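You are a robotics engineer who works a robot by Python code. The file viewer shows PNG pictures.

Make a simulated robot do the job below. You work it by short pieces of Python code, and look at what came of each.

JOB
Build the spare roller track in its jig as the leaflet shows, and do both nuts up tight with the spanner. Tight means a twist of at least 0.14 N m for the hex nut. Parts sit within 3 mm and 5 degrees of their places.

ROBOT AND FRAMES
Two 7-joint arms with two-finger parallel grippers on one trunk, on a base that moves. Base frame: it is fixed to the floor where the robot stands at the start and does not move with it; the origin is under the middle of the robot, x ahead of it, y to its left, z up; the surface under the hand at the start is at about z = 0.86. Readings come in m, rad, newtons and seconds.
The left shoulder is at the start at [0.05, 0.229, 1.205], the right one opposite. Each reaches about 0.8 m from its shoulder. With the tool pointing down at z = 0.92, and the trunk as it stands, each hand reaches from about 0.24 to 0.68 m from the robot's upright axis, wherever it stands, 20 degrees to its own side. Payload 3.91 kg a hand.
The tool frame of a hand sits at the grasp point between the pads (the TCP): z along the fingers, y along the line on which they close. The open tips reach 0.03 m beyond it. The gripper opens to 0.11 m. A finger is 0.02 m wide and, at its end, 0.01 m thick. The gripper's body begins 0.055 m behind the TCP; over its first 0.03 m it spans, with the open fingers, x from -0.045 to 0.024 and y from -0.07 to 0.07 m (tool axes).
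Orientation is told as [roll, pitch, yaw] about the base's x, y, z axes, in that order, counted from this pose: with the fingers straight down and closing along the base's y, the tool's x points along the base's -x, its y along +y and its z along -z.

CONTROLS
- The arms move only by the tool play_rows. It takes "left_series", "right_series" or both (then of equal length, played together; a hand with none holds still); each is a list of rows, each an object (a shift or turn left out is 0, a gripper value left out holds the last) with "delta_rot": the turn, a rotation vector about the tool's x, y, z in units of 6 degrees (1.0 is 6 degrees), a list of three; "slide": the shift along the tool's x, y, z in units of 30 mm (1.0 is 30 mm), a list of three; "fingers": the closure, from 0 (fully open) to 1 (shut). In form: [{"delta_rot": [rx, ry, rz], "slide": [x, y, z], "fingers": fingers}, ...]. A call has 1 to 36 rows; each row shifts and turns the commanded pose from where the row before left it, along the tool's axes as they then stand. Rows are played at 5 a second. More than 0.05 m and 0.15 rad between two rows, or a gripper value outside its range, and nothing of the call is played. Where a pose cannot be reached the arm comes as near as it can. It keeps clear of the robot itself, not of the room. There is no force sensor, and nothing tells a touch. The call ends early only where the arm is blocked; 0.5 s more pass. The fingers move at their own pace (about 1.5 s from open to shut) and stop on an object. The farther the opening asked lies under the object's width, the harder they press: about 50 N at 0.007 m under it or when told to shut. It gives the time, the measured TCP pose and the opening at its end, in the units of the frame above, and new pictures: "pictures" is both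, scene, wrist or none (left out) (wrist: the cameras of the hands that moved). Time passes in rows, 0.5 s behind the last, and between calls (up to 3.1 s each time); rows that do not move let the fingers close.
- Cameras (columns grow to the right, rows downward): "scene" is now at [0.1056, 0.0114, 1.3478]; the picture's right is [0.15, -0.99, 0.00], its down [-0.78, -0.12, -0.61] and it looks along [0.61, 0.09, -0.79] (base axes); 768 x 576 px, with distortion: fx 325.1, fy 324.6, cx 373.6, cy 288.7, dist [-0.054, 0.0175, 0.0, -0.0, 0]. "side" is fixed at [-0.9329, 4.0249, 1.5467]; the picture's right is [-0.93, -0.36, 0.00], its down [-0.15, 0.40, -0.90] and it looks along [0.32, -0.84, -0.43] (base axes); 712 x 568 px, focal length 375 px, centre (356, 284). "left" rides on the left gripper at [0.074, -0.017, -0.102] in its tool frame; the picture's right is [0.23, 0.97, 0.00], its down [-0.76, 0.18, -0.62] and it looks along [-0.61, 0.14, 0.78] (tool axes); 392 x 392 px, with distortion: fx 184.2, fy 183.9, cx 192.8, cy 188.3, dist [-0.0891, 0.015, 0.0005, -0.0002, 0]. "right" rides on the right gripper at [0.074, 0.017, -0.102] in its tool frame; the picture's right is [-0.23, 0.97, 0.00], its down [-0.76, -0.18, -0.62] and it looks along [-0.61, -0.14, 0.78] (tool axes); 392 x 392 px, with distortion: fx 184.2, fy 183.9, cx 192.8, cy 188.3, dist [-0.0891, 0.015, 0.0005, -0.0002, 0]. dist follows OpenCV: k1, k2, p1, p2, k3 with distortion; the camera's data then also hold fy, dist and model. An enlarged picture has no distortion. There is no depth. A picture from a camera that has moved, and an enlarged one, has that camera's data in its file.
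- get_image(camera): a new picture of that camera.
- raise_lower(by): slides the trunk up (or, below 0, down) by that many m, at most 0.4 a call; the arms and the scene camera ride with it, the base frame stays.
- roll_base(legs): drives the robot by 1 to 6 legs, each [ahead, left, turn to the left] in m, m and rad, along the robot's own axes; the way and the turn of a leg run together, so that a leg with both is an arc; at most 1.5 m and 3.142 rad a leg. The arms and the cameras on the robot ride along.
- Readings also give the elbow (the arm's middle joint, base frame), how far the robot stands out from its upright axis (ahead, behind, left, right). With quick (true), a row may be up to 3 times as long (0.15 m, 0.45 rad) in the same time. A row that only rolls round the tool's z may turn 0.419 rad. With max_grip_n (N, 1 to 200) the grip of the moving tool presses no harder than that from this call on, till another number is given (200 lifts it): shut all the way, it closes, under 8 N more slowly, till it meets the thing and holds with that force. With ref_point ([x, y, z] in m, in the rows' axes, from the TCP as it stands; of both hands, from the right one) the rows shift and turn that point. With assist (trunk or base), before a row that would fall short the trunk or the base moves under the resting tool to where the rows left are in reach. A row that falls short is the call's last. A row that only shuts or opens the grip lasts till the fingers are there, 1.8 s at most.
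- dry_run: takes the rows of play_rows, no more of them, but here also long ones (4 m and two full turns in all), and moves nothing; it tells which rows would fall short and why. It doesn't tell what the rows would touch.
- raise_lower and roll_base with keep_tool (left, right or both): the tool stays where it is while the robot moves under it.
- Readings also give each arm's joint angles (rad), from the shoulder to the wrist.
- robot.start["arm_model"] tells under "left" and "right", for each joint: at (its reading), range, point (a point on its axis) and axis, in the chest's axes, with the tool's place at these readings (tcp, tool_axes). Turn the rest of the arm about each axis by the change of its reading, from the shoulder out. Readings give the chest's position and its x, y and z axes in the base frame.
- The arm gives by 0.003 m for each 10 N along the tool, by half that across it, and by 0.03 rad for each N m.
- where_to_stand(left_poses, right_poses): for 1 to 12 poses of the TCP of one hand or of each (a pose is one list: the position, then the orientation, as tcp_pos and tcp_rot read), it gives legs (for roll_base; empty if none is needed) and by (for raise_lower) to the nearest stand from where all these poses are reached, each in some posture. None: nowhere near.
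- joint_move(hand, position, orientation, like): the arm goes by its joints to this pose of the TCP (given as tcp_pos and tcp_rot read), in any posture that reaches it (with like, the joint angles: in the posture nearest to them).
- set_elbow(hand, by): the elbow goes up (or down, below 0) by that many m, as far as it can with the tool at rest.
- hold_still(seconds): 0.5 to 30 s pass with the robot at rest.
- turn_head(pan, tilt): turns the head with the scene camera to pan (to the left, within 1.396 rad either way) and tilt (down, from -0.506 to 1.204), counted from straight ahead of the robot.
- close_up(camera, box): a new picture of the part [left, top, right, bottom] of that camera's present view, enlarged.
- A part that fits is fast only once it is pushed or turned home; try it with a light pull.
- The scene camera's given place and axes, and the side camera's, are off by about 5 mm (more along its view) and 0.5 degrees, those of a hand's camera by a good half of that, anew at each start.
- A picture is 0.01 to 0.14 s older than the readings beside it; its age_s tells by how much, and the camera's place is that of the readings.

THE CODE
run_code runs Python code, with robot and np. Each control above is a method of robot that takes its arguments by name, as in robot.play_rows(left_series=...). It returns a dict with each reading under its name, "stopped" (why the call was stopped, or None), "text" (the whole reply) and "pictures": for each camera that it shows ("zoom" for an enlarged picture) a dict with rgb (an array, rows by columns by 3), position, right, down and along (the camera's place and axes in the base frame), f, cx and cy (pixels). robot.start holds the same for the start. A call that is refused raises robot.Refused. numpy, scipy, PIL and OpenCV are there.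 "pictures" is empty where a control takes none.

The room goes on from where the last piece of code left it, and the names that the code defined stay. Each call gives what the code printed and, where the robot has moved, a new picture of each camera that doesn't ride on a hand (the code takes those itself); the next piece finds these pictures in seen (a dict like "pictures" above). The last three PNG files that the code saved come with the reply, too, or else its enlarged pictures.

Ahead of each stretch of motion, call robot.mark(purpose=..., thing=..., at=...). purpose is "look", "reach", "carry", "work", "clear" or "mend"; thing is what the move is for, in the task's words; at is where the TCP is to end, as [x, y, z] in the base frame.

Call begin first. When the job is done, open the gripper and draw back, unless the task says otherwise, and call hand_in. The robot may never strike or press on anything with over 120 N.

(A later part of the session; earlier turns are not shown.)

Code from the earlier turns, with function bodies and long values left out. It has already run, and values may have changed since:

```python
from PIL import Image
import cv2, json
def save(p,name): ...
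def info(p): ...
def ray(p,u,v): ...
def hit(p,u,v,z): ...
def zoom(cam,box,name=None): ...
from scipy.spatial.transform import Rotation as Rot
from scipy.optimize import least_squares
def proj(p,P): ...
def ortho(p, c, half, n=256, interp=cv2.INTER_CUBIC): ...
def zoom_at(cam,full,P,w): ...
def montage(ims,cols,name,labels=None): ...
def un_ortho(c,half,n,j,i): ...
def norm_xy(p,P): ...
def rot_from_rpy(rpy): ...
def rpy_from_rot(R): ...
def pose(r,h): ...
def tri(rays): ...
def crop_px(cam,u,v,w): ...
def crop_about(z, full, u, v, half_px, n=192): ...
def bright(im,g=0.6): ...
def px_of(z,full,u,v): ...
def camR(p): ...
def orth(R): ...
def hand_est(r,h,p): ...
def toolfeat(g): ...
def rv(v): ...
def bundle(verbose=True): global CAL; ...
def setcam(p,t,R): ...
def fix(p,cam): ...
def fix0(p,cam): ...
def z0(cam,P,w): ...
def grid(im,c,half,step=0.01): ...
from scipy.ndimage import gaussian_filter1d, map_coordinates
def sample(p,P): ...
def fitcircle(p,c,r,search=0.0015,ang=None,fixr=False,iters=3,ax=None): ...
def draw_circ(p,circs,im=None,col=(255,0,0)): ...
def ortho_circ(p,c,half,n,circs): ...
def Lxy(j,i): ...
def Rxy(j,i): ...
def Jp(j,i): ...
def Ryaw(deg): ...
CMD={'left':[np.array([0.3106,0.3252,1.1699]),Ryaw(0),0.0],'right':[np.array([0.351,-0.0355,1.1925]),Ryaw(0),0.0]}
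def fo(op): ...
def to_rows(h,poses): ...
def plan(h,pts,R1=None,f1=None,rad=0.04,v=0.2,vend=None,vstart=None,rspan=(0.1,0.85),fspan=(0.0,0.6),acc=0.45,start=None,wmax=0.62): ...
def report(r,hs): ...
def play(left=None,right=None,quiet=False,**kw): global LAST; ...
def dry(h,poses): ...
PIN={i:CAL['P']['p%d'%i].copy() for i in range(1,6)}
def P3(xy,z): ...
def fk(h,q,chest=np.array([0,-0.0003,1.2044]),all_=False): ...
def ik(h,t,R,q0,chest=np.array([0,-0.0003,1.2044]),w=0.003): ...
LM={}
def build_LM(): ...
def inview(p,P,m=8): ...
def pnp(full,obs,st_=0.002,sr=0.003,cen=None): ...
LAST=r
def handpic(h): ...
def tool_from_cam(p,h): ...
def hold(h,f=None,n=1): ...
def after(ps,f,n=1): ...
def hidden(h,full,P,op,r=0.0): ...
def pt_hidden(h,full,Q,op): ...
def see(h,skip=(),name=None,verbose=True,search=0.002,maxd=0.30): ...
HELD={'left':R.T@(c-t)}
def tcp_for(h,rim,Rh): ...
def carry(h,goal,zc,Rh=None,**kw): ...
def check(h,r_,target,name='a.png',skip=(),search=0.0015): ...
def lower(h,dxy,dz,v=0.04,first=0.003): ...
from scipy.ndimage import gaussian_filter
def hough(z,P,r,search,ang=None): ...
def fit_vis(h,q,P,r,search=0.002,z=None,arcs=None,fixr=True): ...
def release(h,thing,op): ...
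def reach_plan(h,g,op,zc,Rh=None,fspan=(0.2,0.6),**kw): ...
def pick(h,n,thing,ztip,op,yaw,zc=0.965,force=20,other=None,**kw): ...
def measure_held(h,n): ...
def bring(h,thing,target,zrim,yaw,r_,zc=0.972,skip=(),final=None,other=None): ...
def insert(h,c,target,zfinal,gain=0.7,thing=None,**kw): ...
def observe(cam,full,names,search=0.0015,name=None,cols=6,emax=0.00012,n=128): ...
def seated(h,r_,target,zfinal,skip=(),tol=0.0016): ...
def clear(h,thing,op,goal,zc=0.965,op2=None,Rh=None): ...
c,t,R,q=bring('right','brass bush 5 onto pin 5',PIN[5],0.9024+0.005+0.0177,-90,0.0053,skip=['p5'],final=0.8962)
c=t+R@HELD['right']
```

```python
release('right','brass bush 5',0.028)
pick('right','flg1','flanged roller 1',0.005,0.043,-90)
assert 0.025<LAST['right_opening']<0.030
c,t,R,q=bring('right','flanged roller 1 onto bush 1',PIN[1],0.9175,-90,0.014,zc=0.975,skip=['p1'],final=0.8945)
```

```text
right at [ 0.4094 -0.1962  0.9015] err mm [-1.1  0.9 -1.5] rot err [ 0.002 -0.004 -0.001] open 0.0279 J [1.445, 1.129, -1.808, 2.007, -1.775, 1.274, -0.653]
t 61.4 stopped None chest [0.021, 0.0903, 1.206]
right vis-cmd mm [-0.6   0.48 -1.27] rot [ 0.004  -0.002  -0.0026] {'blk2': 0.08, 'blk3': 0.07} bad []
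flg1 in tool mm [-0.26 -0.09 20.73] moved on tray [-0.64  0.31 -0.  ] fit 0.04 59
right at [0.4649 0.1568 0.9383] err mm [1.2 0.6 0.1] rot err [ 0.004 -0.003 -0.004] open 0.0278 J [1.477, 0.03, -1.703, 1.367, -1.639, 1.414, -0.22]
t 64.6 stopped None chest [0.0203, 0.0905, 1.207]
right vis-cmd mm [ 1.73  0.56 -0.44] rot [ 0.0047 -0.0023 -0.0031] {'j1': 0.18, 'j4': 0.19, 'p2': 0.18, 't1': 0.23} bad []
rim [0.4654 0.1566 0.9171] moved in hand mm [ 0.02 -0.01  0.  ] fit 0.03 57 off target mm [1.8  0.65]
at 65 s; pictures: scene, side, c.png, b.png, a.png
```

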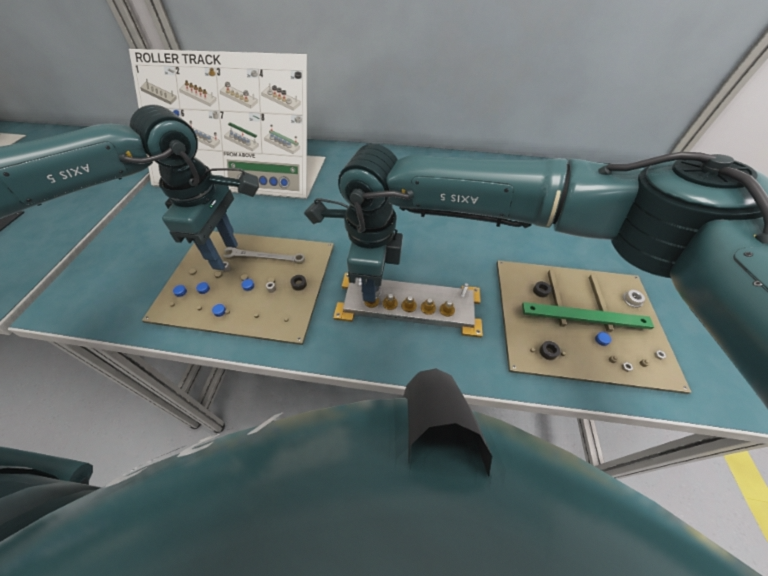

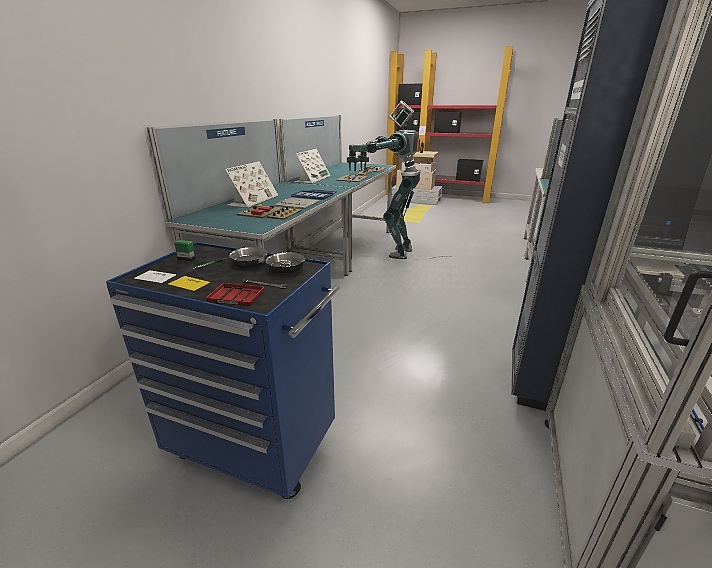

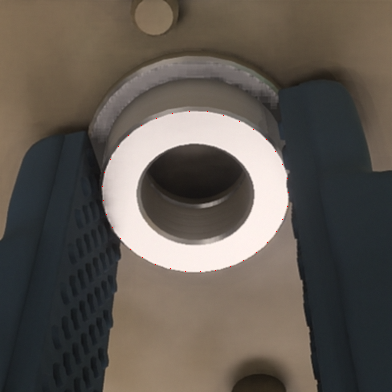

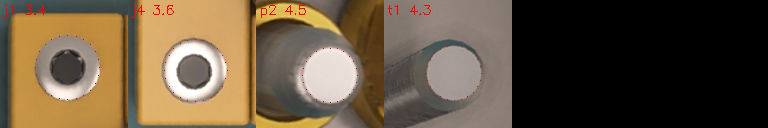

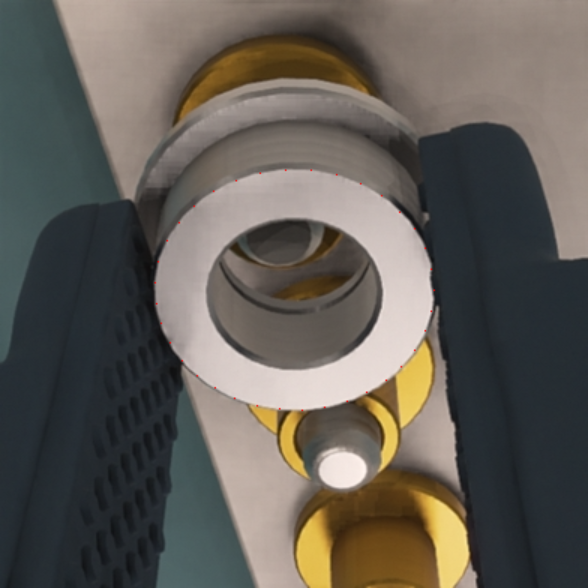

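```python
insert('right',c,PIN[1],0.8948,gain=0.9)
print(seated('right',0.014,PIN[1],0.8945,skip=['p1']))
```

```text
right at [0.4626 0.1576 0.9298] err mm [ 0.6  2.  13.8] rot err [ 0.001 -0.014 -0.004] open 0.0279 J [1.459, 0.026, -1.717, 1.367, -1.662, 1.396, -0.209]
t 65.8 stopped None chest [0.0185, 0.091, 1.2081]
right vis-cmd mm [1.97 0.63 6.08] rot [ 0.004  -0.0149 -0.0042] {'j1': 0.04} bad ['j4', 'p2', 't1']
rim [0.4644 0.1554 0.9013] moved in hand mm [ 0.15 -0.67  0.  ] fit 0.02 57 off target mm [ 0.81 -0.53]
seated False
False
at 66 s; pictures: scene, side, b.png, a.png
```

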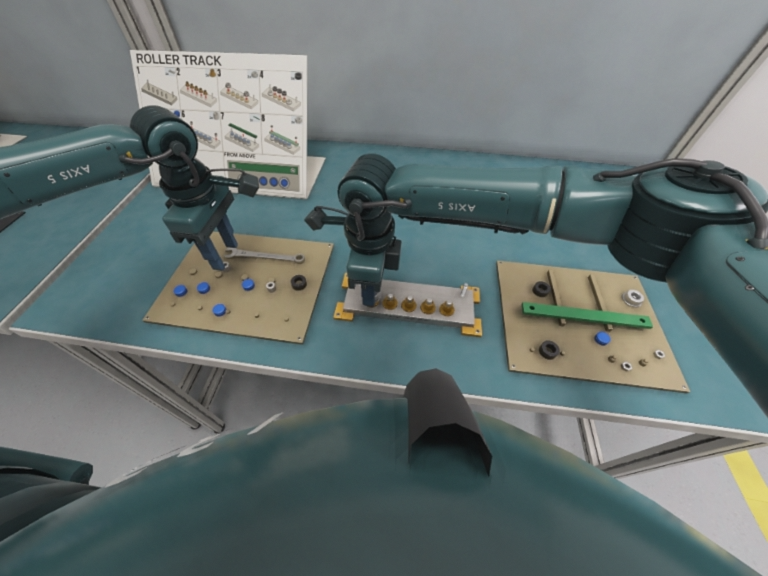

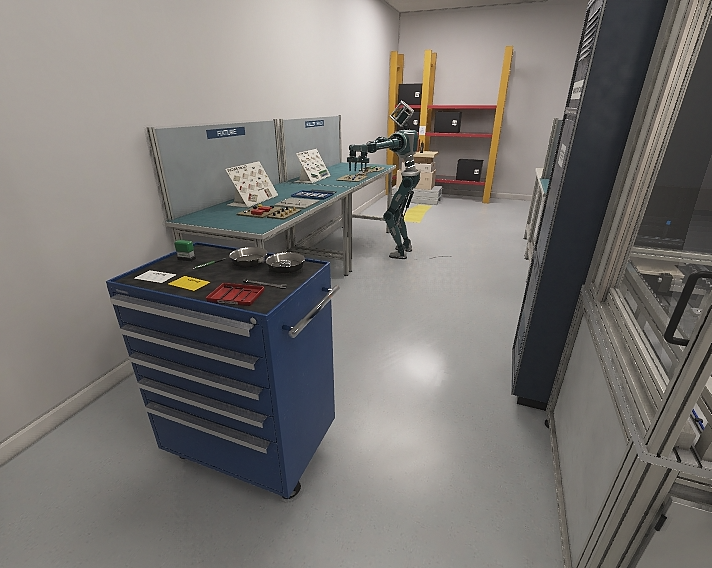

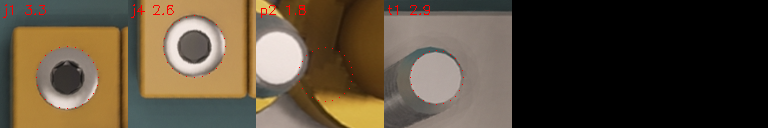

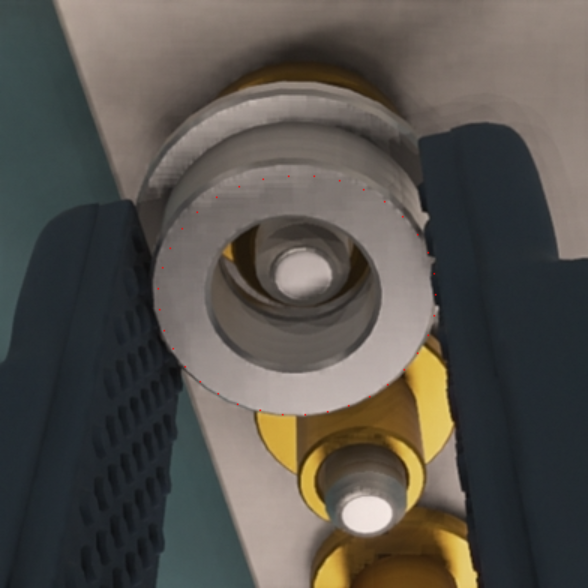

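```python
def see(h,skip=(),name=None,verbose=True,search=0.002,maxd=0.30):
    raw,p=handpic(h); op=LAST[h+'_opening']
    t,R=tool_from_cam(p,h); tr,Rr_=pose(LAST,h); tm=(t+tr)/2
    e=CMD[h][0]-tm; prior=tm+np.where(np.abs(e)<0.002,0.35*e,0)
    p=setcam(p,p['position']+prior-t,camR(p))
    names=[k for k in LM if k not in skip and not (k[0] in 'lr' and len(k)==2) and np.linalg.norm(LM[k][0]-p['position'])<maxd and hidden(h,p,LM[k][0],op,LM[k][1]+0.001)<0.2]
    o=observe(h,p,names,name=name,search=search)
    q,x,res=pnp(p,o,st_=0.0007,sr=0.002,cen=prior)
    bad=[]
    while res and max(res.values())>0.45:
        k=max(res,key=res.get); bad.append(k); o.pop(k)
        q,x,res=pnp(p,o,st_=0.0007,sr=0.002,cen=prior)
    t,R=tool_from_cam(q,h)
    if verbose: print(h,'vis-cmd mm',((t-CMD[h][0])*1000).round(2),'rot',Rot.from_matrix(R@CMD[h][1].T).as_rotvec().round(4),res,'bad',bad)
    return q,t,R
q,t,R=see('right',name='b.png')
P=t+R@HELD['right']
c,rr,e_,z,na=fit_vis('right',q,P,0.014,search=0.002); print(P.round(4),c.round(4))
for dz in (0,0.001,0.002,0.003):
    Pz=q['position']+(c-q['position'])*(c[2]+dz-q['position'][2])/(c[2]-q['position'][2])
    cc,rr,e_=fitcircle(z,Pz,0.014,search=0.0005,ang=[a for a in np.linspace(0,2*np.pi,72,endpoint=False) if abs(np.cos(a))<0.93]); print(dz,cc.round(4),round(rr,5),e_)
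cp,_=hough(z,PIN[1],0.0029,0.001); print('pin seen',((cp-PIN[1])*1000).round(2))
Image.fromarray(cv2.resize(draw_circ(z,[(c,0.014),(cp,0.0029),(P3(PIN[1],0.8957),0.008),(P3(PIN[1],0.881),0.013)]),(784,784))).save('a.png')
p=zoom('scene',[325,255,425,330],'c.png')
```

```text
right vis-cmd mm [ 0.46  1.39 12.71] rot [ 0.0038 -0.013  -0.0036] {'j1': 0.22, 'j4': 0.23, 'p1': 0.2, 'p2': 0.12, 't1': 0.19} bad []
[0.4627 0.1568 0.908 ] [0.4628 0.1561 0.908 ]
0 [0.4628 0.1563 0.908 ] 0.01412 5.4495708817234934e-05
0.001 [0.4629 0.1569 0.909 ] 0.01404 5.8500573180512994e-05
0.002 [0.463  0.1576 0.91  ] 0.01398 8.275190543434914e-05
0.003 [0.4632 0.1585 0.911 ] 0.01412 7.789129448978856e-05
pin seen [-0.1  -0.25  0.  ]
at 66 s; pictures: b.png, a.png, c.png
```

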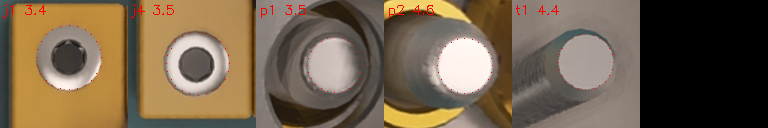

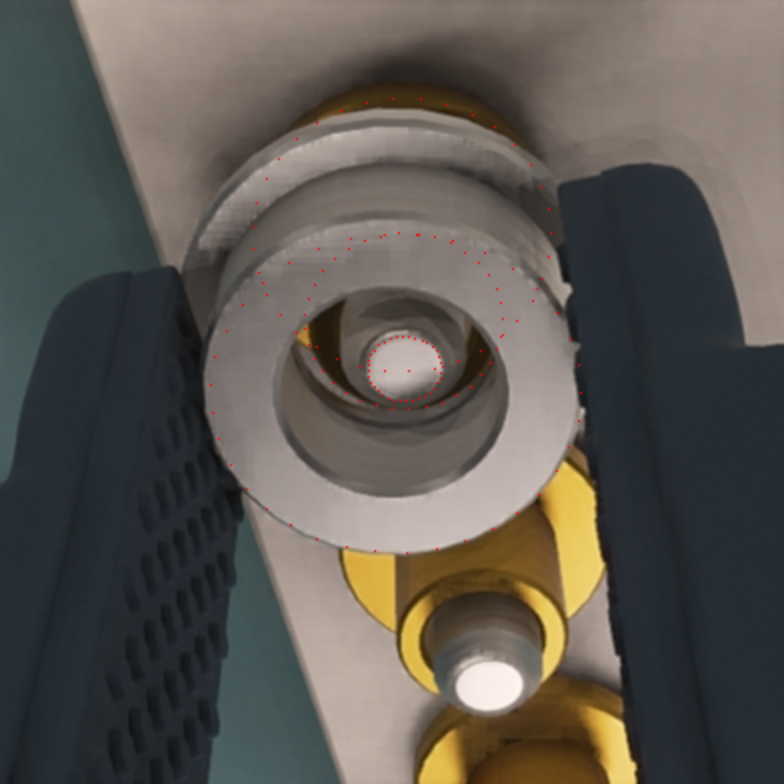

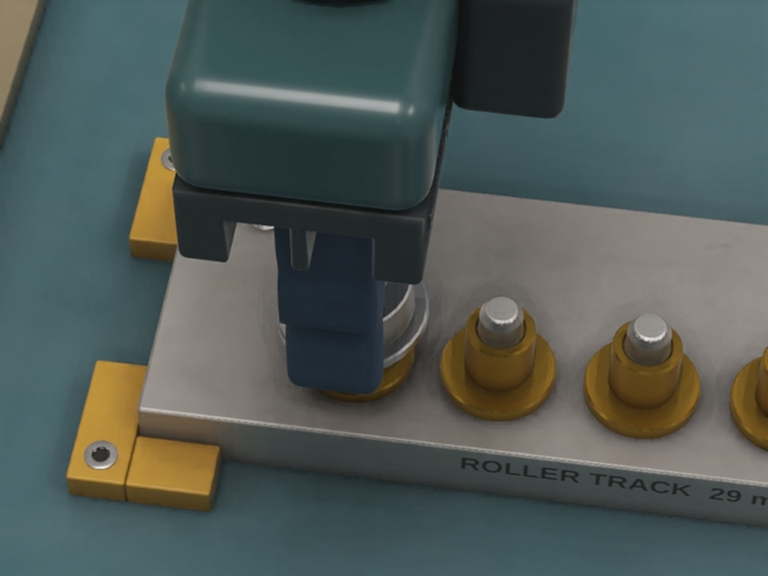

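```python
def grad_imgs(z,sg=1.2):
    im=z['rgb'].astype(np.float32)
    return gaussian_filter(im,(sg,sg,0),order=(0,1,0)),gaussian_filter(im,(sg,sg,0),order=(1,0,0))
def fit_pose(h,q,z,P,circs,n0=np.array([0,0,1.]),search=(8,5,3,2,2),tilt=True,zsd=0.002):
    # circs: (dz,r,(a0,a1) degrees about base z)
    op=LAST[h+'_opening'] if h else 0; im=z['rgb'].astype(np.float32); x=np.zeros(5)
    A=[]
    for dz,r_,(a0,a1) in circs:
        for a in np.radians(np.arange(a0,a1,4)):
            Q=P+np.array([(r_+0.0005)*np.cos(a),(r_+0.0005)*np.sin(a),dz])
            if not(h and pt_hidden(h,q,Q,op)): A.append((dz,r_,a))
    A=np.array(A); R0_=rv(np.cross([0,0,1.],n0))
    def pts(x,dr=0):
        L=np.stack([(A[:,1]+dr)*np.cos(A[:,2]),(A[:,1]+dr)*np.sin(A[:,2]),A[:,0]],1)
        return P+x[:3]+L@(rv([x[3],x[4],0])@R0_).T
    for s in search:
        uv=proj(z,pts(x)); A[:,2]+=0.01; tg=proj(z,pts(x))-uv; A[:,2]-=0.01
        nr=np.stack([tg[:,1],-tg[:,0]],1); nr/=np.linalg.norm(nr,axis=1)[:,None]
        k=np.arange(-s-2,s+2.01,0.25); U=uv[:,None]+nr[:,None]*k[None,:,None]
        col=np.stack([map_coordinates(im[...,c],[U[...,1],U[...,0]],order=1,mode='nearest') for c in range(3)],-1)
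        g=np.linalg.norm(gaussian_filter1d(col,3,axis=1,order=1),axis=-1)*(np.abs(k)<=s)
        E=uv+nr*k[g.argmax(1)][:,None]; w=np.minimum(1,g.max(1)/np.median(g.max(1)))
        sol=least_squares(lambda y:np.r_[w*np.sum((proj(z,pts(y))-E)*nr,1)*0.5,y[2]/zsd,y[3:]/(0.1 if tilt else 0.0005)],x,x_scale=[1e-3]*3+[0.05]*2,loss='cauchy',f_scale=0.5); x=sol.x
    n=rv([x[3],x[4],0])@R0_@np.array([0,0,1.]); out=cv2.resize(z['rgb'],None,fx=2,fy=2,interpolation=cv2.INTER_CUBIC)
    for u,v in proj(z,pts(x))*2+0.5: cv2.circle(out,(int(round(u)),int(round(v))),1,(255,0,0),-1)
    return P+x[:3],n,out,float(np.median(np.abs(sol.fun)))
FLG=[(0,0.014,(0,360)),(0,0.0088,(0,360))]
c,n,out,e_=fit_pose('right',q,z,P,FLG,n0=np.array([0,0.06,1]),zsd=0.003); print(c.round(4),n.round(3),e_,'bottom',(c-0.013*n).round(4),'off',((c-0.013*n-PIN[1])*1000).round(2))
Image.fromarray(out).save('a.png')
```

```text
[0.4627 0.1575 0.9091] [-0.017  0.06   0.998] 0.11197081494969513 bottom [0.463  0.1567 0.8961] off [-0.62  0.8  -6.29]
at 66 s; pictures: a.png
```

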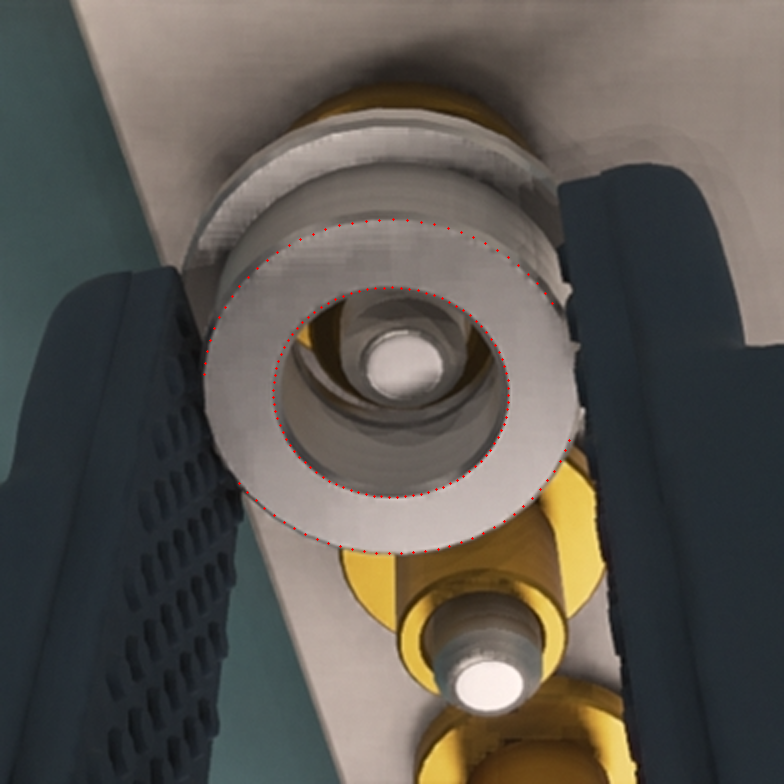

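```python
def align_rot(Rc,nt):
    nw=Rc@nt; ax=np.cross(nw,[0,0,1.]); s=np.linalg.norm(ax)
    return rv(ax/s*np.arcsin(s))@Rc if s>1e-9 else Rc
HELD['right']=R.T@(c-t); NT={'right':R.T@n}
R1=align_rot(CMD['right'][1],NT['right']); print(rpy_from_rot(R1))
goal=P3(PIN[1],0.8957+0.002+0.013)-R1@HELD['right']-np.array([0.0008,0.0008,0])
robot.mark(purpose='mend',thing='flanged roller 1 caught on the bush top',at=goal.round(4).tolist())
t0=CMD['right'][0]
ps=plan('right',[P3(t0,goal[2]),goal],R1=R1,rad=0.002,v=0.03,rspan=(0.75,1.0),wmax=0.2)
play(right=ps)
def look_held(h,circs,target,hgt,skip=(),name='a.png',tilt=True,zsd=0.001):
    q,t,R=see(h,skip=skip,name='b.png'); P=t+R@HELD[h]; r_=max(c[1] for c in circs)
    d=np.linalg.norm(P-q['position']); z=setcam(zoom_at(h,q,P,max(56,q['f']*(2*r_+0.014)/d*1.4)),q['position'],camR(q))
    c,n,out,e_=fit_pose(h,q,z,P,circs,n0=R@NT[h],tilt=tilt,zsd=zsd); b=c-hgt*n
    print('rim',c.round(4),'n',n.round(3),'moved in hand',((c-P)*1000).round(2),'fit',round(e_,2),'bottom z',round(b[2],4),'off',((b-target)[:2]*1000).round(2))
    Image.fromarray(cv2.resize(out,(588,588),interpolation=cv2.INTER_AREA)).save(name)
    return b,c,n,t,R
b,c,n,t,R=look_held('right',FLG,PIN[1],0.013)
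```

```text
[-0.00393924  0.06358314 -1.5709216 ]
right at [0.4634 0.1551 0.9322] err mm [0.5 1.7 2. ] rot err [ 0.003  0.002 -0.002] open 0.0279 J [1.45, 0.075, -1.693, 1.41, -1.649, 1.36, -0.223]
t 67.1 stopped None chest [0.0208, 0.0889, 1.2068]
right vis-cmd mm [-0.5   0.8   0.57] rot [ 0.0042  0.0043 -0.0022] {'j1': 0.24, 'j4': 0.22, 'p1': 0.16, 'p2': 0.15, 't1': 0.15} bad []
rim [0.4622 0.156  0.9112] n [-0.001 -0.002  1.   ] moved in hand [-0.03 -0.02 -0.1 ] fit 0.11 bottom z 0.8982 off [-1.4   0.09]
at 67 s; pictures: scene, side, b.png, a.png
```

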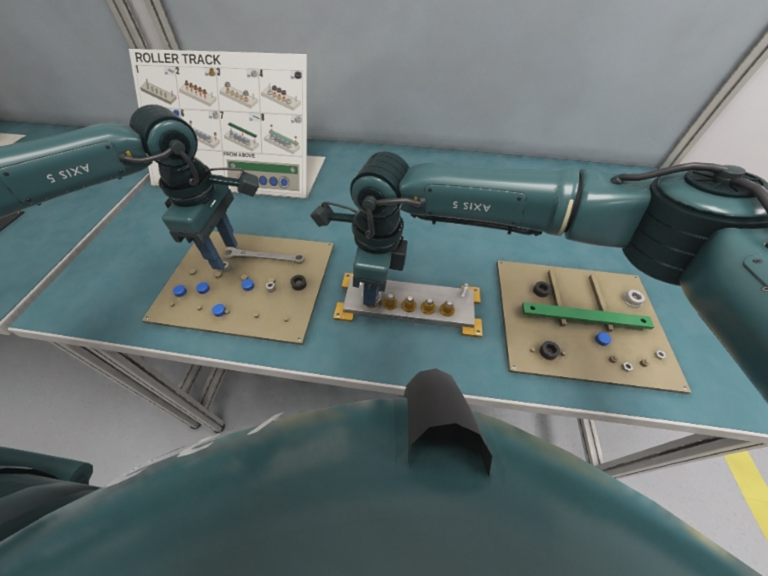

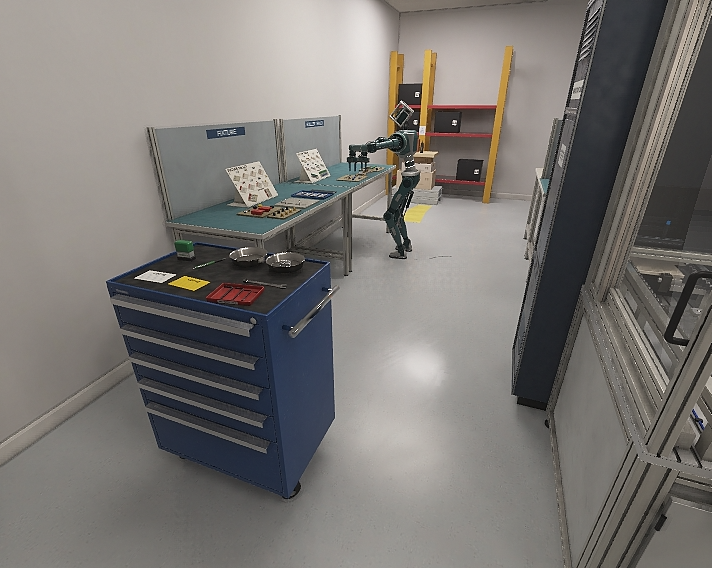

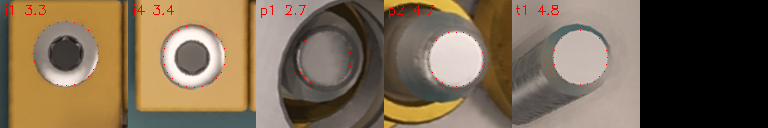

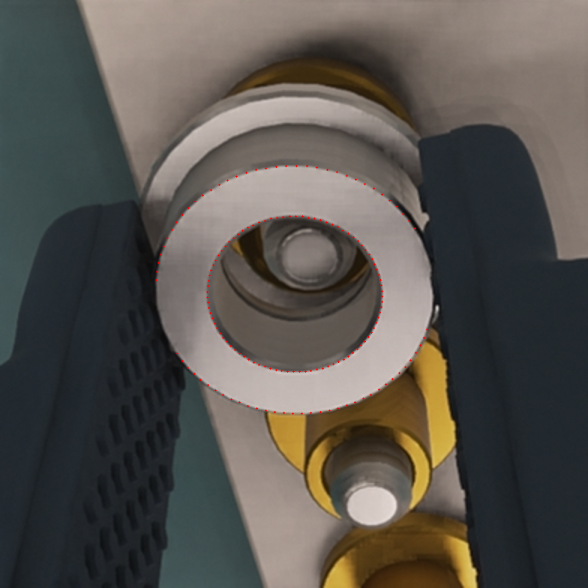

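```python
robot.mark(purpose='carry',thing='flanged roller 1 onto bush 1',at=(CMD['right'][0]+[0.0013,0,-0.0165]).round(4).tolist())
def nudge(h,d,dz,first=0.0005,**kw):
    t0,R0_,f=CMD[h]; a=t0+np.array([d[0],d[1],-first]); ps=[(a,R0_,f)]
    if dz>first:
        ps+=plan(h,[t0+np.array([d[0],d[1],-dz])],v=0.015,acc=0.1,start=(a,R0_,f))
    return play(**{h:ps},**kw)
nudge('right',[0.0013,-0.0001],0.0055)
b,c,n,t,R=look_held('right',FLG,PIN[1],0.013)
```

```text
right at [0.4646 0.1562 0.9301] err mm [0.4 2.9 5.4] rot err [ 0.003  0.    -0.001] open 0.0279 J [1.447, 0.07, -1.695, 1.395, -1.651, 1.356, -0.232]
t 68.2 stopped None chest [0.0197, 0.0888, 1.2071]
right vis-cmd mm [0.7  1.64 4.67] rot [ 0.0026  0.0014 -0.0026] {'j1': 0.22, 'j4': 0.19, 'p1': 0.19, 'p2': 0.15, 't1': 0.2} bad []
rim [0.4647 0.1567 0.9097] n [-0.004  0.002  1.   ] moved in hand [-0.04 -0.04 -0.15] fit 0.11 bottom z 0.8967 off [1.18 0.74]
at 68 s; pictures: scene, side, b.png, a.png
```

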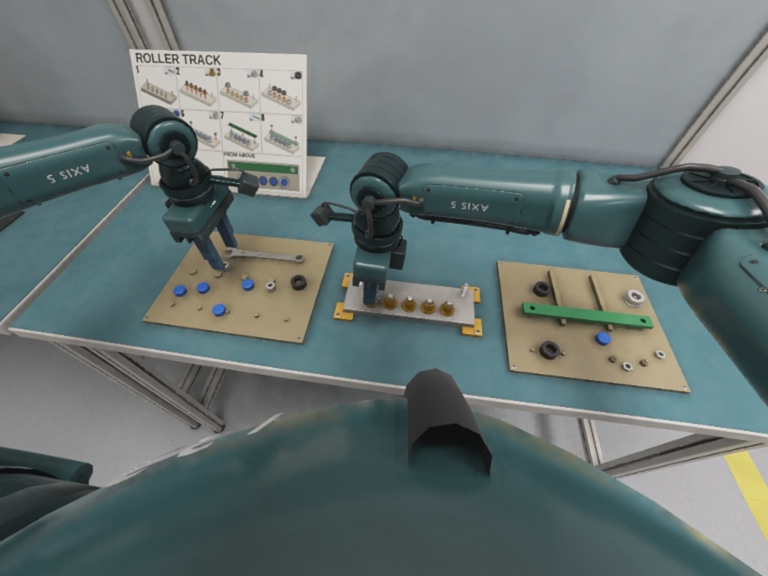

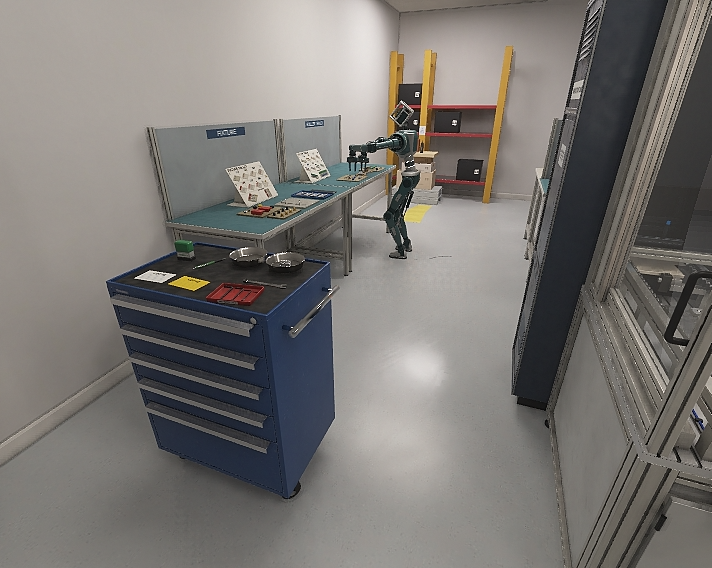

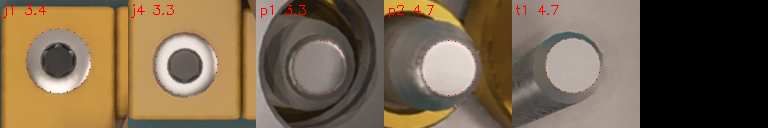

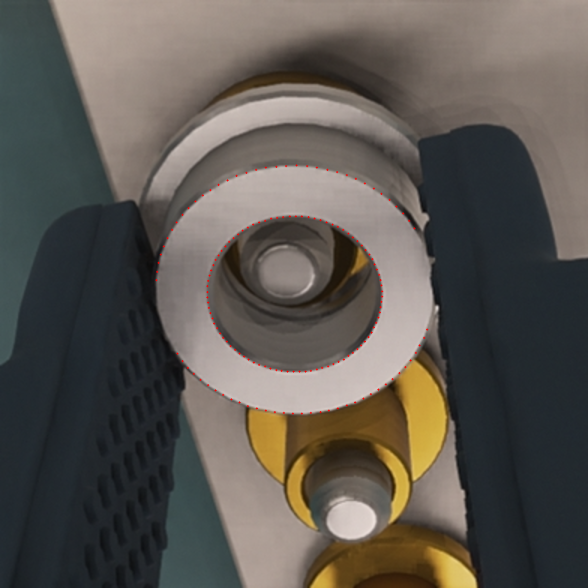

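```python
def slide(h,d,dz=0.0,n=3,**kw):
    t0,R0_,f=CMD[h]; D=np.array([d[0],d[1],-dz])
    return play(**{h:[(t0+D*(k+1)/n,R0_,f) for k in range(n)]},**kw)
robot.mark(purpose='mend',thing='flanged roller 1: centre it on the bush',at=(CMD['right'][0]+[-0.0019,-0.0013,0.001]).round(4).tolist())
slide('right',[-0.0019,-0.0013],-0.001)
b,c,n,t,R=look_held('right',FLG,PIN[1],0.013)
```

```text
right at [0.4636 0.1552 0.931 ] err mm [1.3 3.2 5.3] rot err [ 0.004 -0.005 -0.003] open 0.0279 J [1.447, 0.075, -1.695, 1.407, -1.656, 1.353, -0.223]
t 69.0 stopped None chest [0.0202, 0.089, 1.207]
right vis-cmd mm [2.18 2.73 3.76] rot [ 0.0055 -0.0022 -0.002 ] {'j1': 0.21, 'j4': 0.14, 'p1': 0.22, 'p2': 0.1, 't1': 0.21} bad []
rim [0.4644 0.1565 0.9098] n [-0.007 -0.002  1.   ] moved in hand [-0.03 -0.03 -0.12] fit 0.12 bottom z 0.8968 off [0.88 0.64]
at 69 s; pictures: scene, side, b.png, a.png
```

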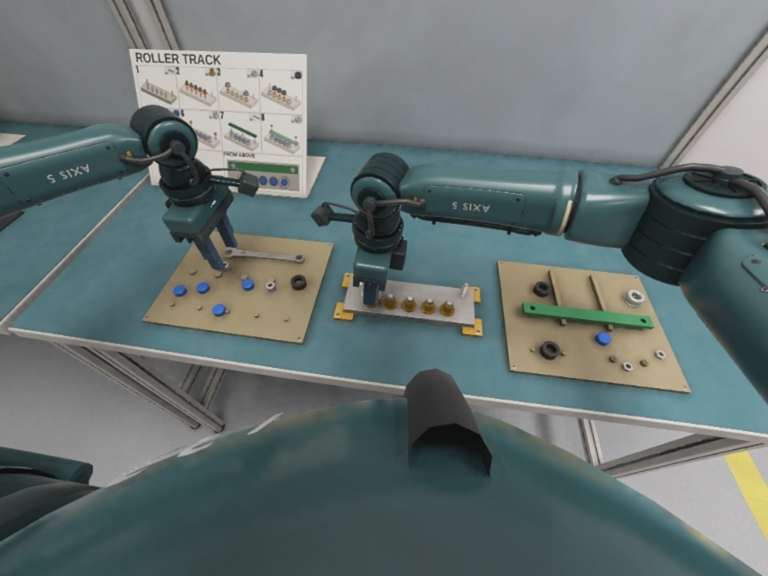

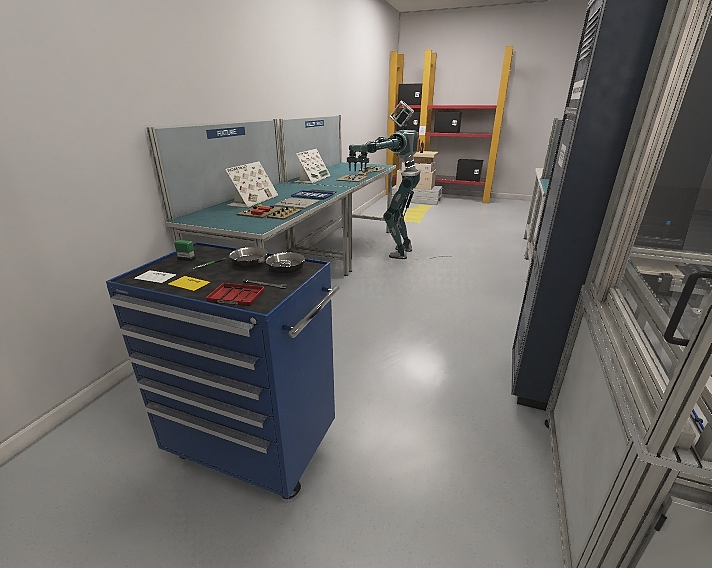

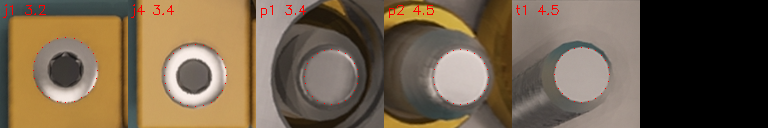

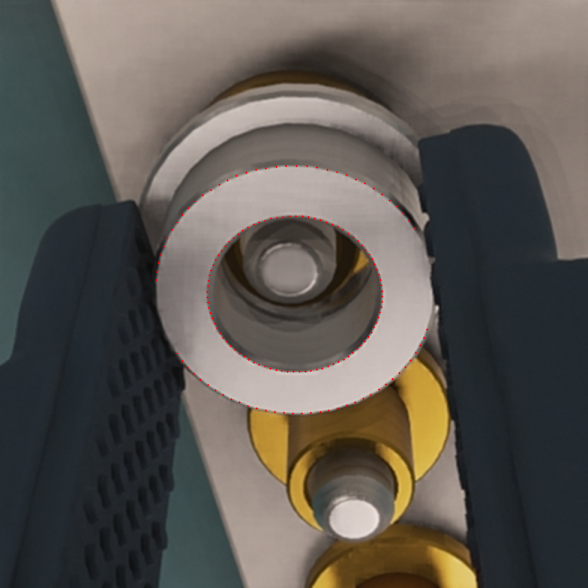

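```python
slide('right',[0,0],-0.0022,n=3)
b,c,n,t,R=look_held('right',FLG,PIN[1],0.013)
```

```text
right at [0.4617 0.1547 0.9271] err mm [-0.6  2.7 -0.8] rot err [ 0.001 -0.004 -0.004] open 0.0279 J [1.447, 0.077, -1.698, 1.41, -1.656, 1.354, -0.22]
t 69.9 stopped None chest [0.0202, 0.0908, 1.2073]
right vis-cmd mm [ 0.64  1.8  -0.33] rot [ 0.0014  0.0002 -0.0031] {'j1': 0.1, 'j4': 0.11, 'p1': 0.19, 'p2': 0.06, 't1': 0.16} bad []
rim [0.4628 0.1556 0.908 ] n [-0.006 -0.     1.   ] moved in hand [-0.01  0.01 -0.04] fit 0.11 bottom z 0.895 off [-0.69 -0.36]
at 70 s; pictures: scene, side, b.png, a.png
```

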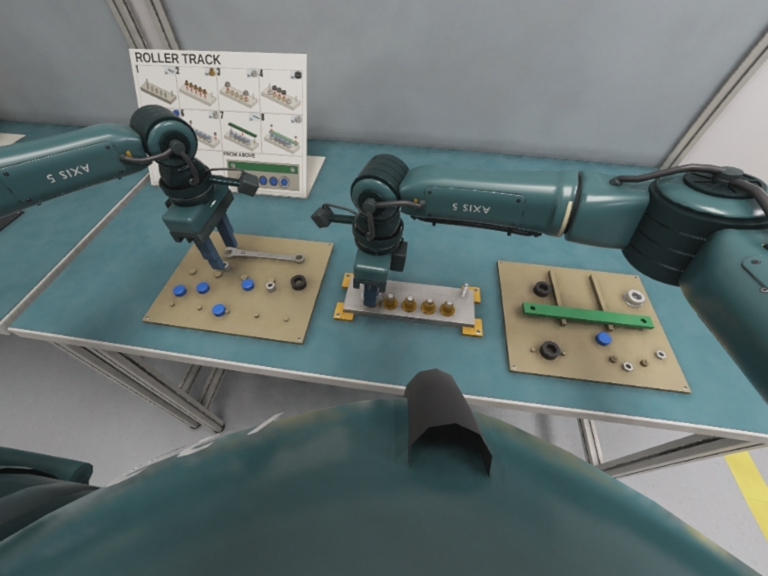

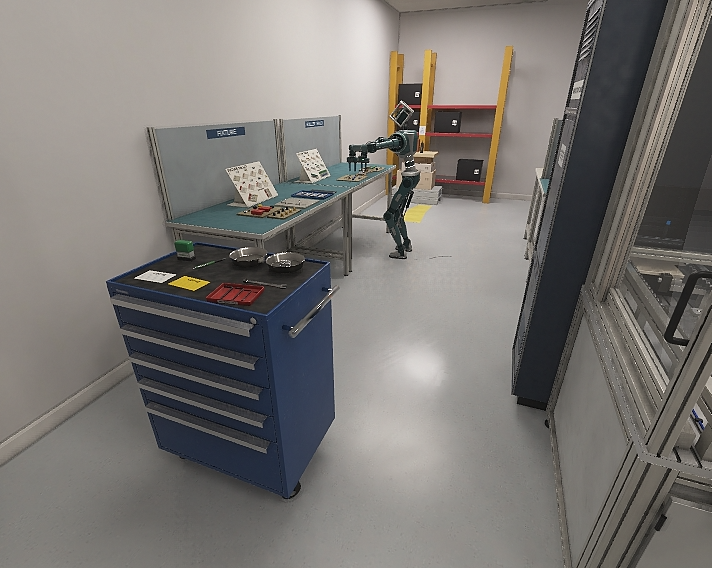

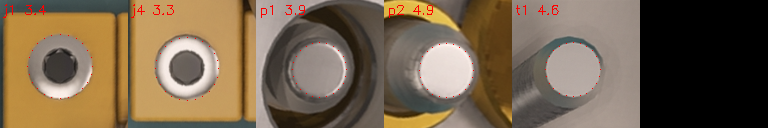

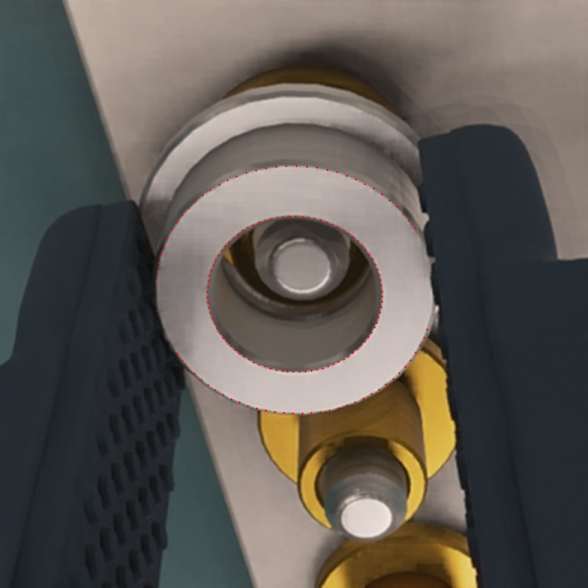

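```python
robot.mark(purpose='carry',thing='flanged roller 1 onto bush 1',at=(CMD['right'][0]+[0.0004,0.0007,-0.013]).round(4).tolist())
t0=CMD['right'][0]
play(right=plan('right',[t0+[0.0004,0.0007,-0.004],t0+[0.0004,0.0007,-0.013]],rad=0.001,v=0.025,acc=0.2))
b,c,n,t,R=look_held('right',FLG,PIN[1],0.013)
```

```text
right at [0.4626 0.155  0.9148] err mm [-0.1  2.3 -0.1] rot err [ 0.001  0.001 -0.002] open 0.0278 J [1.426, 0.07, -1.712, 1.389, -1.67, 1.337, -0.232]
t 71.0 stopped None chest [0.02, 0.0907, 1.2074]
right vis-cmd mm [1.27 0.95 0.13] rot [ 0.0002  0.0013 -0.0024] {'j1': 0.1, 'j4': 0.09, 'p1': 0.17, 'p2': 0.08, 't1': 0.21} bad []
rim [0.4638 0.1554 0.8954] n [-0.004  0.004  1.   ] moved in hand [-0.03 -0.02 -0.1 ] fit 0.09 bottom z 0.8824 off [ 0.28 -0.62]
at 71 s; pictures: scene, side, b.png, a.png
```

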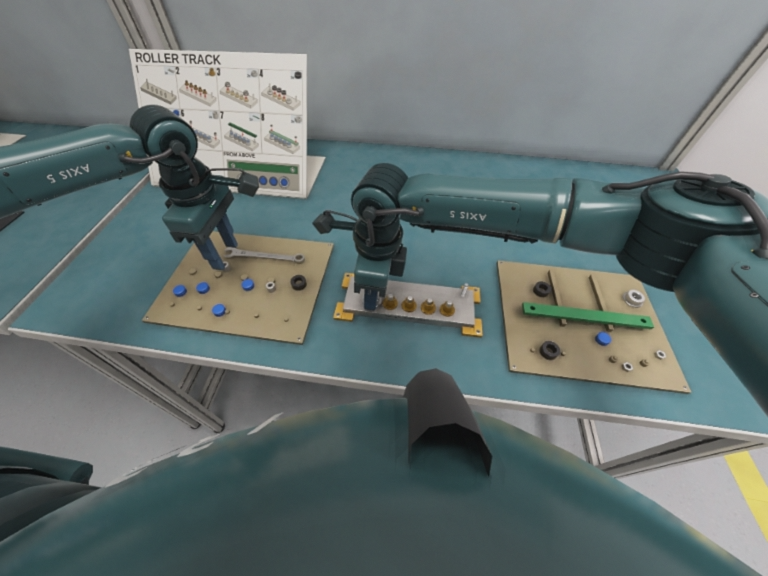

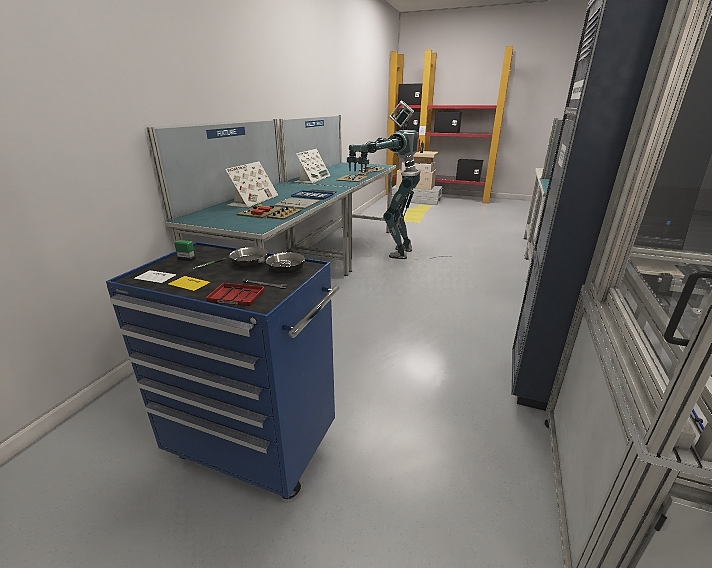

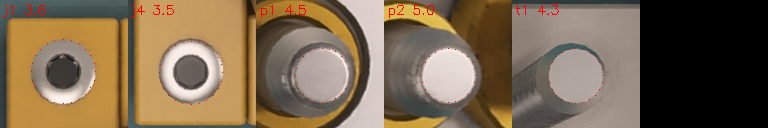

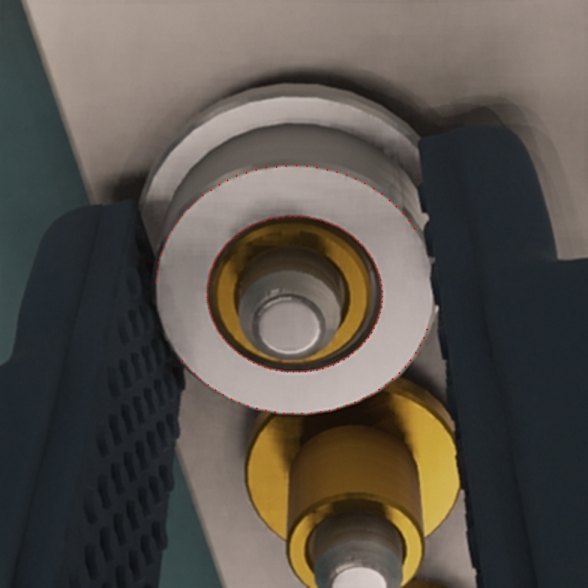

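```python
BIAS={'left':np.array([0.0004,0.0,-0.0005]),'right':np.array([0.0009,0.0005,-0.0003])}
BLK=[(0,0.0145,(0,360))]
MODEL={'flg':FLG,'blk':BLK,'cap':[(0,0.0109,(0,360))],'spc':[(0,0.0044,(0,360)),(0,0.0073,(0,360))],'nut':[(0,0.0043,(0,360))]}
def bring2(h,thing,target,zbot,hgt,yaw,circs,zc=0.975,final=None,skip=(),tilt=False):
    Rh=Ryaw(yaw); goal=P3(target,zbot+hgt)-Rh@HELD[h]-BIAS[h]
    robot.mark(purpose='carry',thing=thing,at=(goal-[0,0,zbot-(final or zbot)]).round(4).tolist())
    t0=CMD[h][0]
    play(**{h:plan(h,[P3(t0,zc),P3(goal,zc),goal],R1=Rh,rad=0.035,vstart=(0.012,0.08),vend=(0.015,0.04))})
    return look_held(h,circs,target,hgt,skip=skip,tilt=tilt,zsd=0.0003)
release('right','flanged roller 1',0.040)
pick('right','flg2','flanged roller 2',0.0052,0.043,-90,zc=0.97)
assert 0.025<LAST['right_opening']<0.030
NT['right']=np.array([0,0,-1.])
b,c,n,t,R=bring2('right','flanged roller 2 onto bush 5',PIN[5],0.8995,0.013,-90,FLG,final=0.882)
```

```text
right at [ 0.5447 -0.3272  0.9015] err mm [ 0.6  1.2 -1.7] rot err [ 0.005  0.003 -0.   ] open 0.0281 J [1.395, 0.963, -1.67, 1.216, -1.576, 1.309, -1.316]
t 76.9 stopped None chest [0.02, 0.0907, 1.207]
right vis-cmd mm [ 1.63 -0.04 -1.16] rot [0.0041 0.0032 0.0023] {'cap5': 0.03, 'nut2': 0.04} bad []
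flg2 in tool mm [ 0.06 -0.1  21.05] moved on tray [ 1.46  0.1  -0.01] fit 0.0 59
right at [0.4634 0.0211 0.9336] err mm [ 0.5 -0.  -0.2] rot err [ 0.005  0.003 -0.   ] open 0.0281 J [1.468, 0.449, -1.695, 1.703, -1.681, 1.414, -0.304]
t 80.3 stopped None chest [0.0212, 0.0908, 1.2028]
right vis-cmd mm [ 0.47  0.07 -0.94] rot [ 0.0043  0.0028 -0.0006] {'j2': 0.24, 'p3': 0.13, 'p4': 0.19, 'p5': 0.18} bad []
rim [0.4633 0.0216 0.9124] n [ 0.003 -0.004  1.   ] moved in hand [0.11 0.32 0.58] fit 0.1 bottom z 0.8994 off [-0.42  0.03]
at 80 s; pictures: scene, side, c.png, b.png, a.png
```

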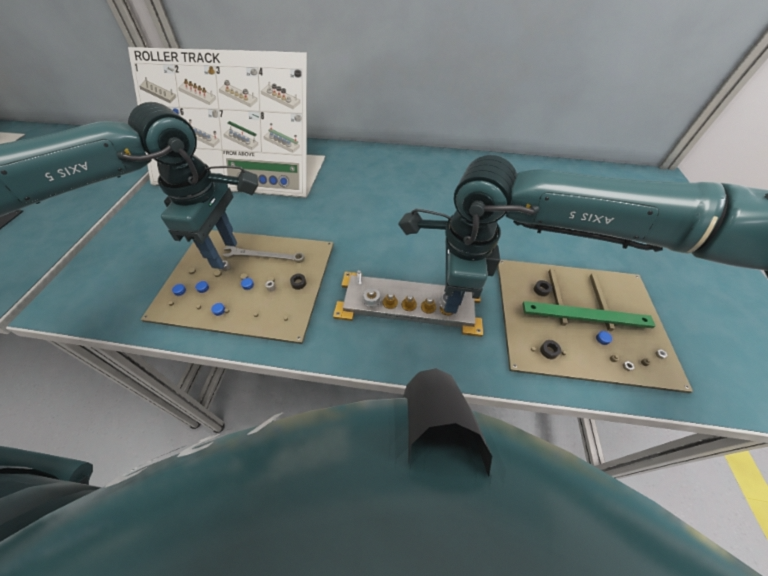

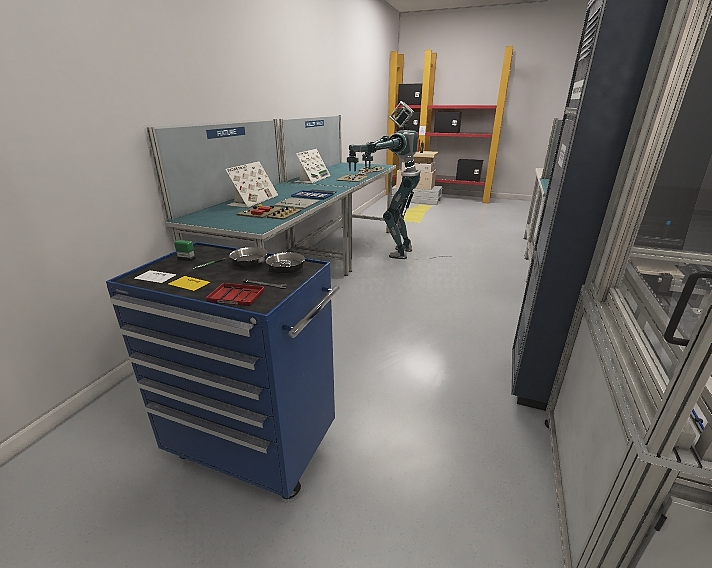

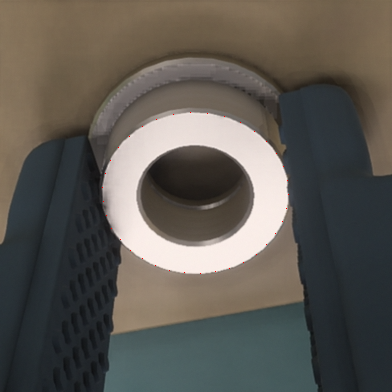

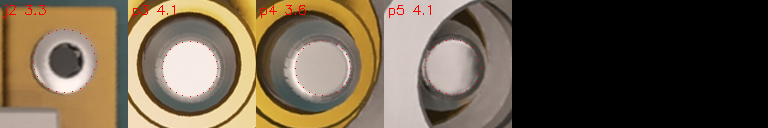

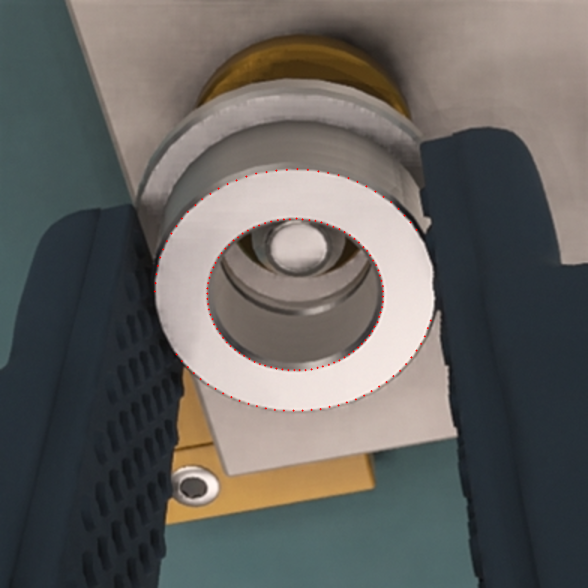

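```python
def down(h,dz,d=(0,0),v=0.025):
    t0=CMD[h][0]; D=np.array([d[0],d[1],0])
    pts=[t0+D-[0,0,min(0.0015,dz/2)],t0+D-[0,0,dz]]
    return play(**{h:plan(h,pts,rad=0.0005,v=v,acc=0.2)})
def put_roller(h,b,target,circs,hgt,thing,ztop=0.8965,zseat=0.8818,gain=0.6,depth=0.0025):
    down(h,b[2]-(ztop-depth),(target-b)[:2]*gain,v=0.015)
    b,c,n,t,R=look_held(h,circs,target,hgt,tilt=False,zsd=0.0003)
    if b[2]>ztop-depth*0.45: print('NOT IN'); return False,b
    down(h,b[2]-zseat,(target-b)[:2]*0.7)
    b,c,n,t,R=look_held(h,circs,target,hgt,tilt=False,zsd=0.0003)
    return b[2]<zseat+0.002,b
ok,b=put_roller('right',b,PIN[5],FLG,0.013,'flanged roller 2'); print(ok)
```

```text
right at [0.4639 0.0222 0.9297] err mm [0.8 1.1 1.3] rot err [ 0.005  0.003 -0.   ] open 0.0281 J [1.461, 0.445, -1.7, 1.696, -1.688, 1.407, -0.307]
t 81.3 stopped None chest [0.0213, 0.0908, 1.2028]
right vis-cmd mm [ 1.23  0.33 -0.14] rot [0.0031 0.0029 0.0004] {'j2': 0.23, 'p3': 0.1, 'p4': 0.2, 'p5': 0.14} bad []
rim [0.4643 0.0219 0.9078] n [ 0.003 -0.003  1.   ] moved in hand [0.11 0.33 0.59] fit 0.1 bottom z 0.8948 off [0.59 0.24]
right at [0.4636 0.022  0.9157] err mm [0.9 1.1 0.3] rot err [ 0.005  0.003 -0.   ] open 0.0281 J [1.44, 0.442, -1.712, 1.684, -1.709, 1.388, -0.311]
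t 82.4 stopped None chest [0.0212, 0.0908, 1.2028]
right vis-cmd mm [1.59 0.3  0.34] rot [0.0012 0.0034 0.0004] {'j2': 0.14, 'p3': 0.07, 'p4': 0.14, 'p5': 0.09} bad []
rim [0.4642 0.0216 0.8953] n [ 0.003 -0.001  1.   ] moved in hand [0.11 0.34 0.62] fit 0.08 bottom z 0.8823 off [ 0.53 -0.01]
True
at 82 s; pictures: scene, side, b.png, a.png
```

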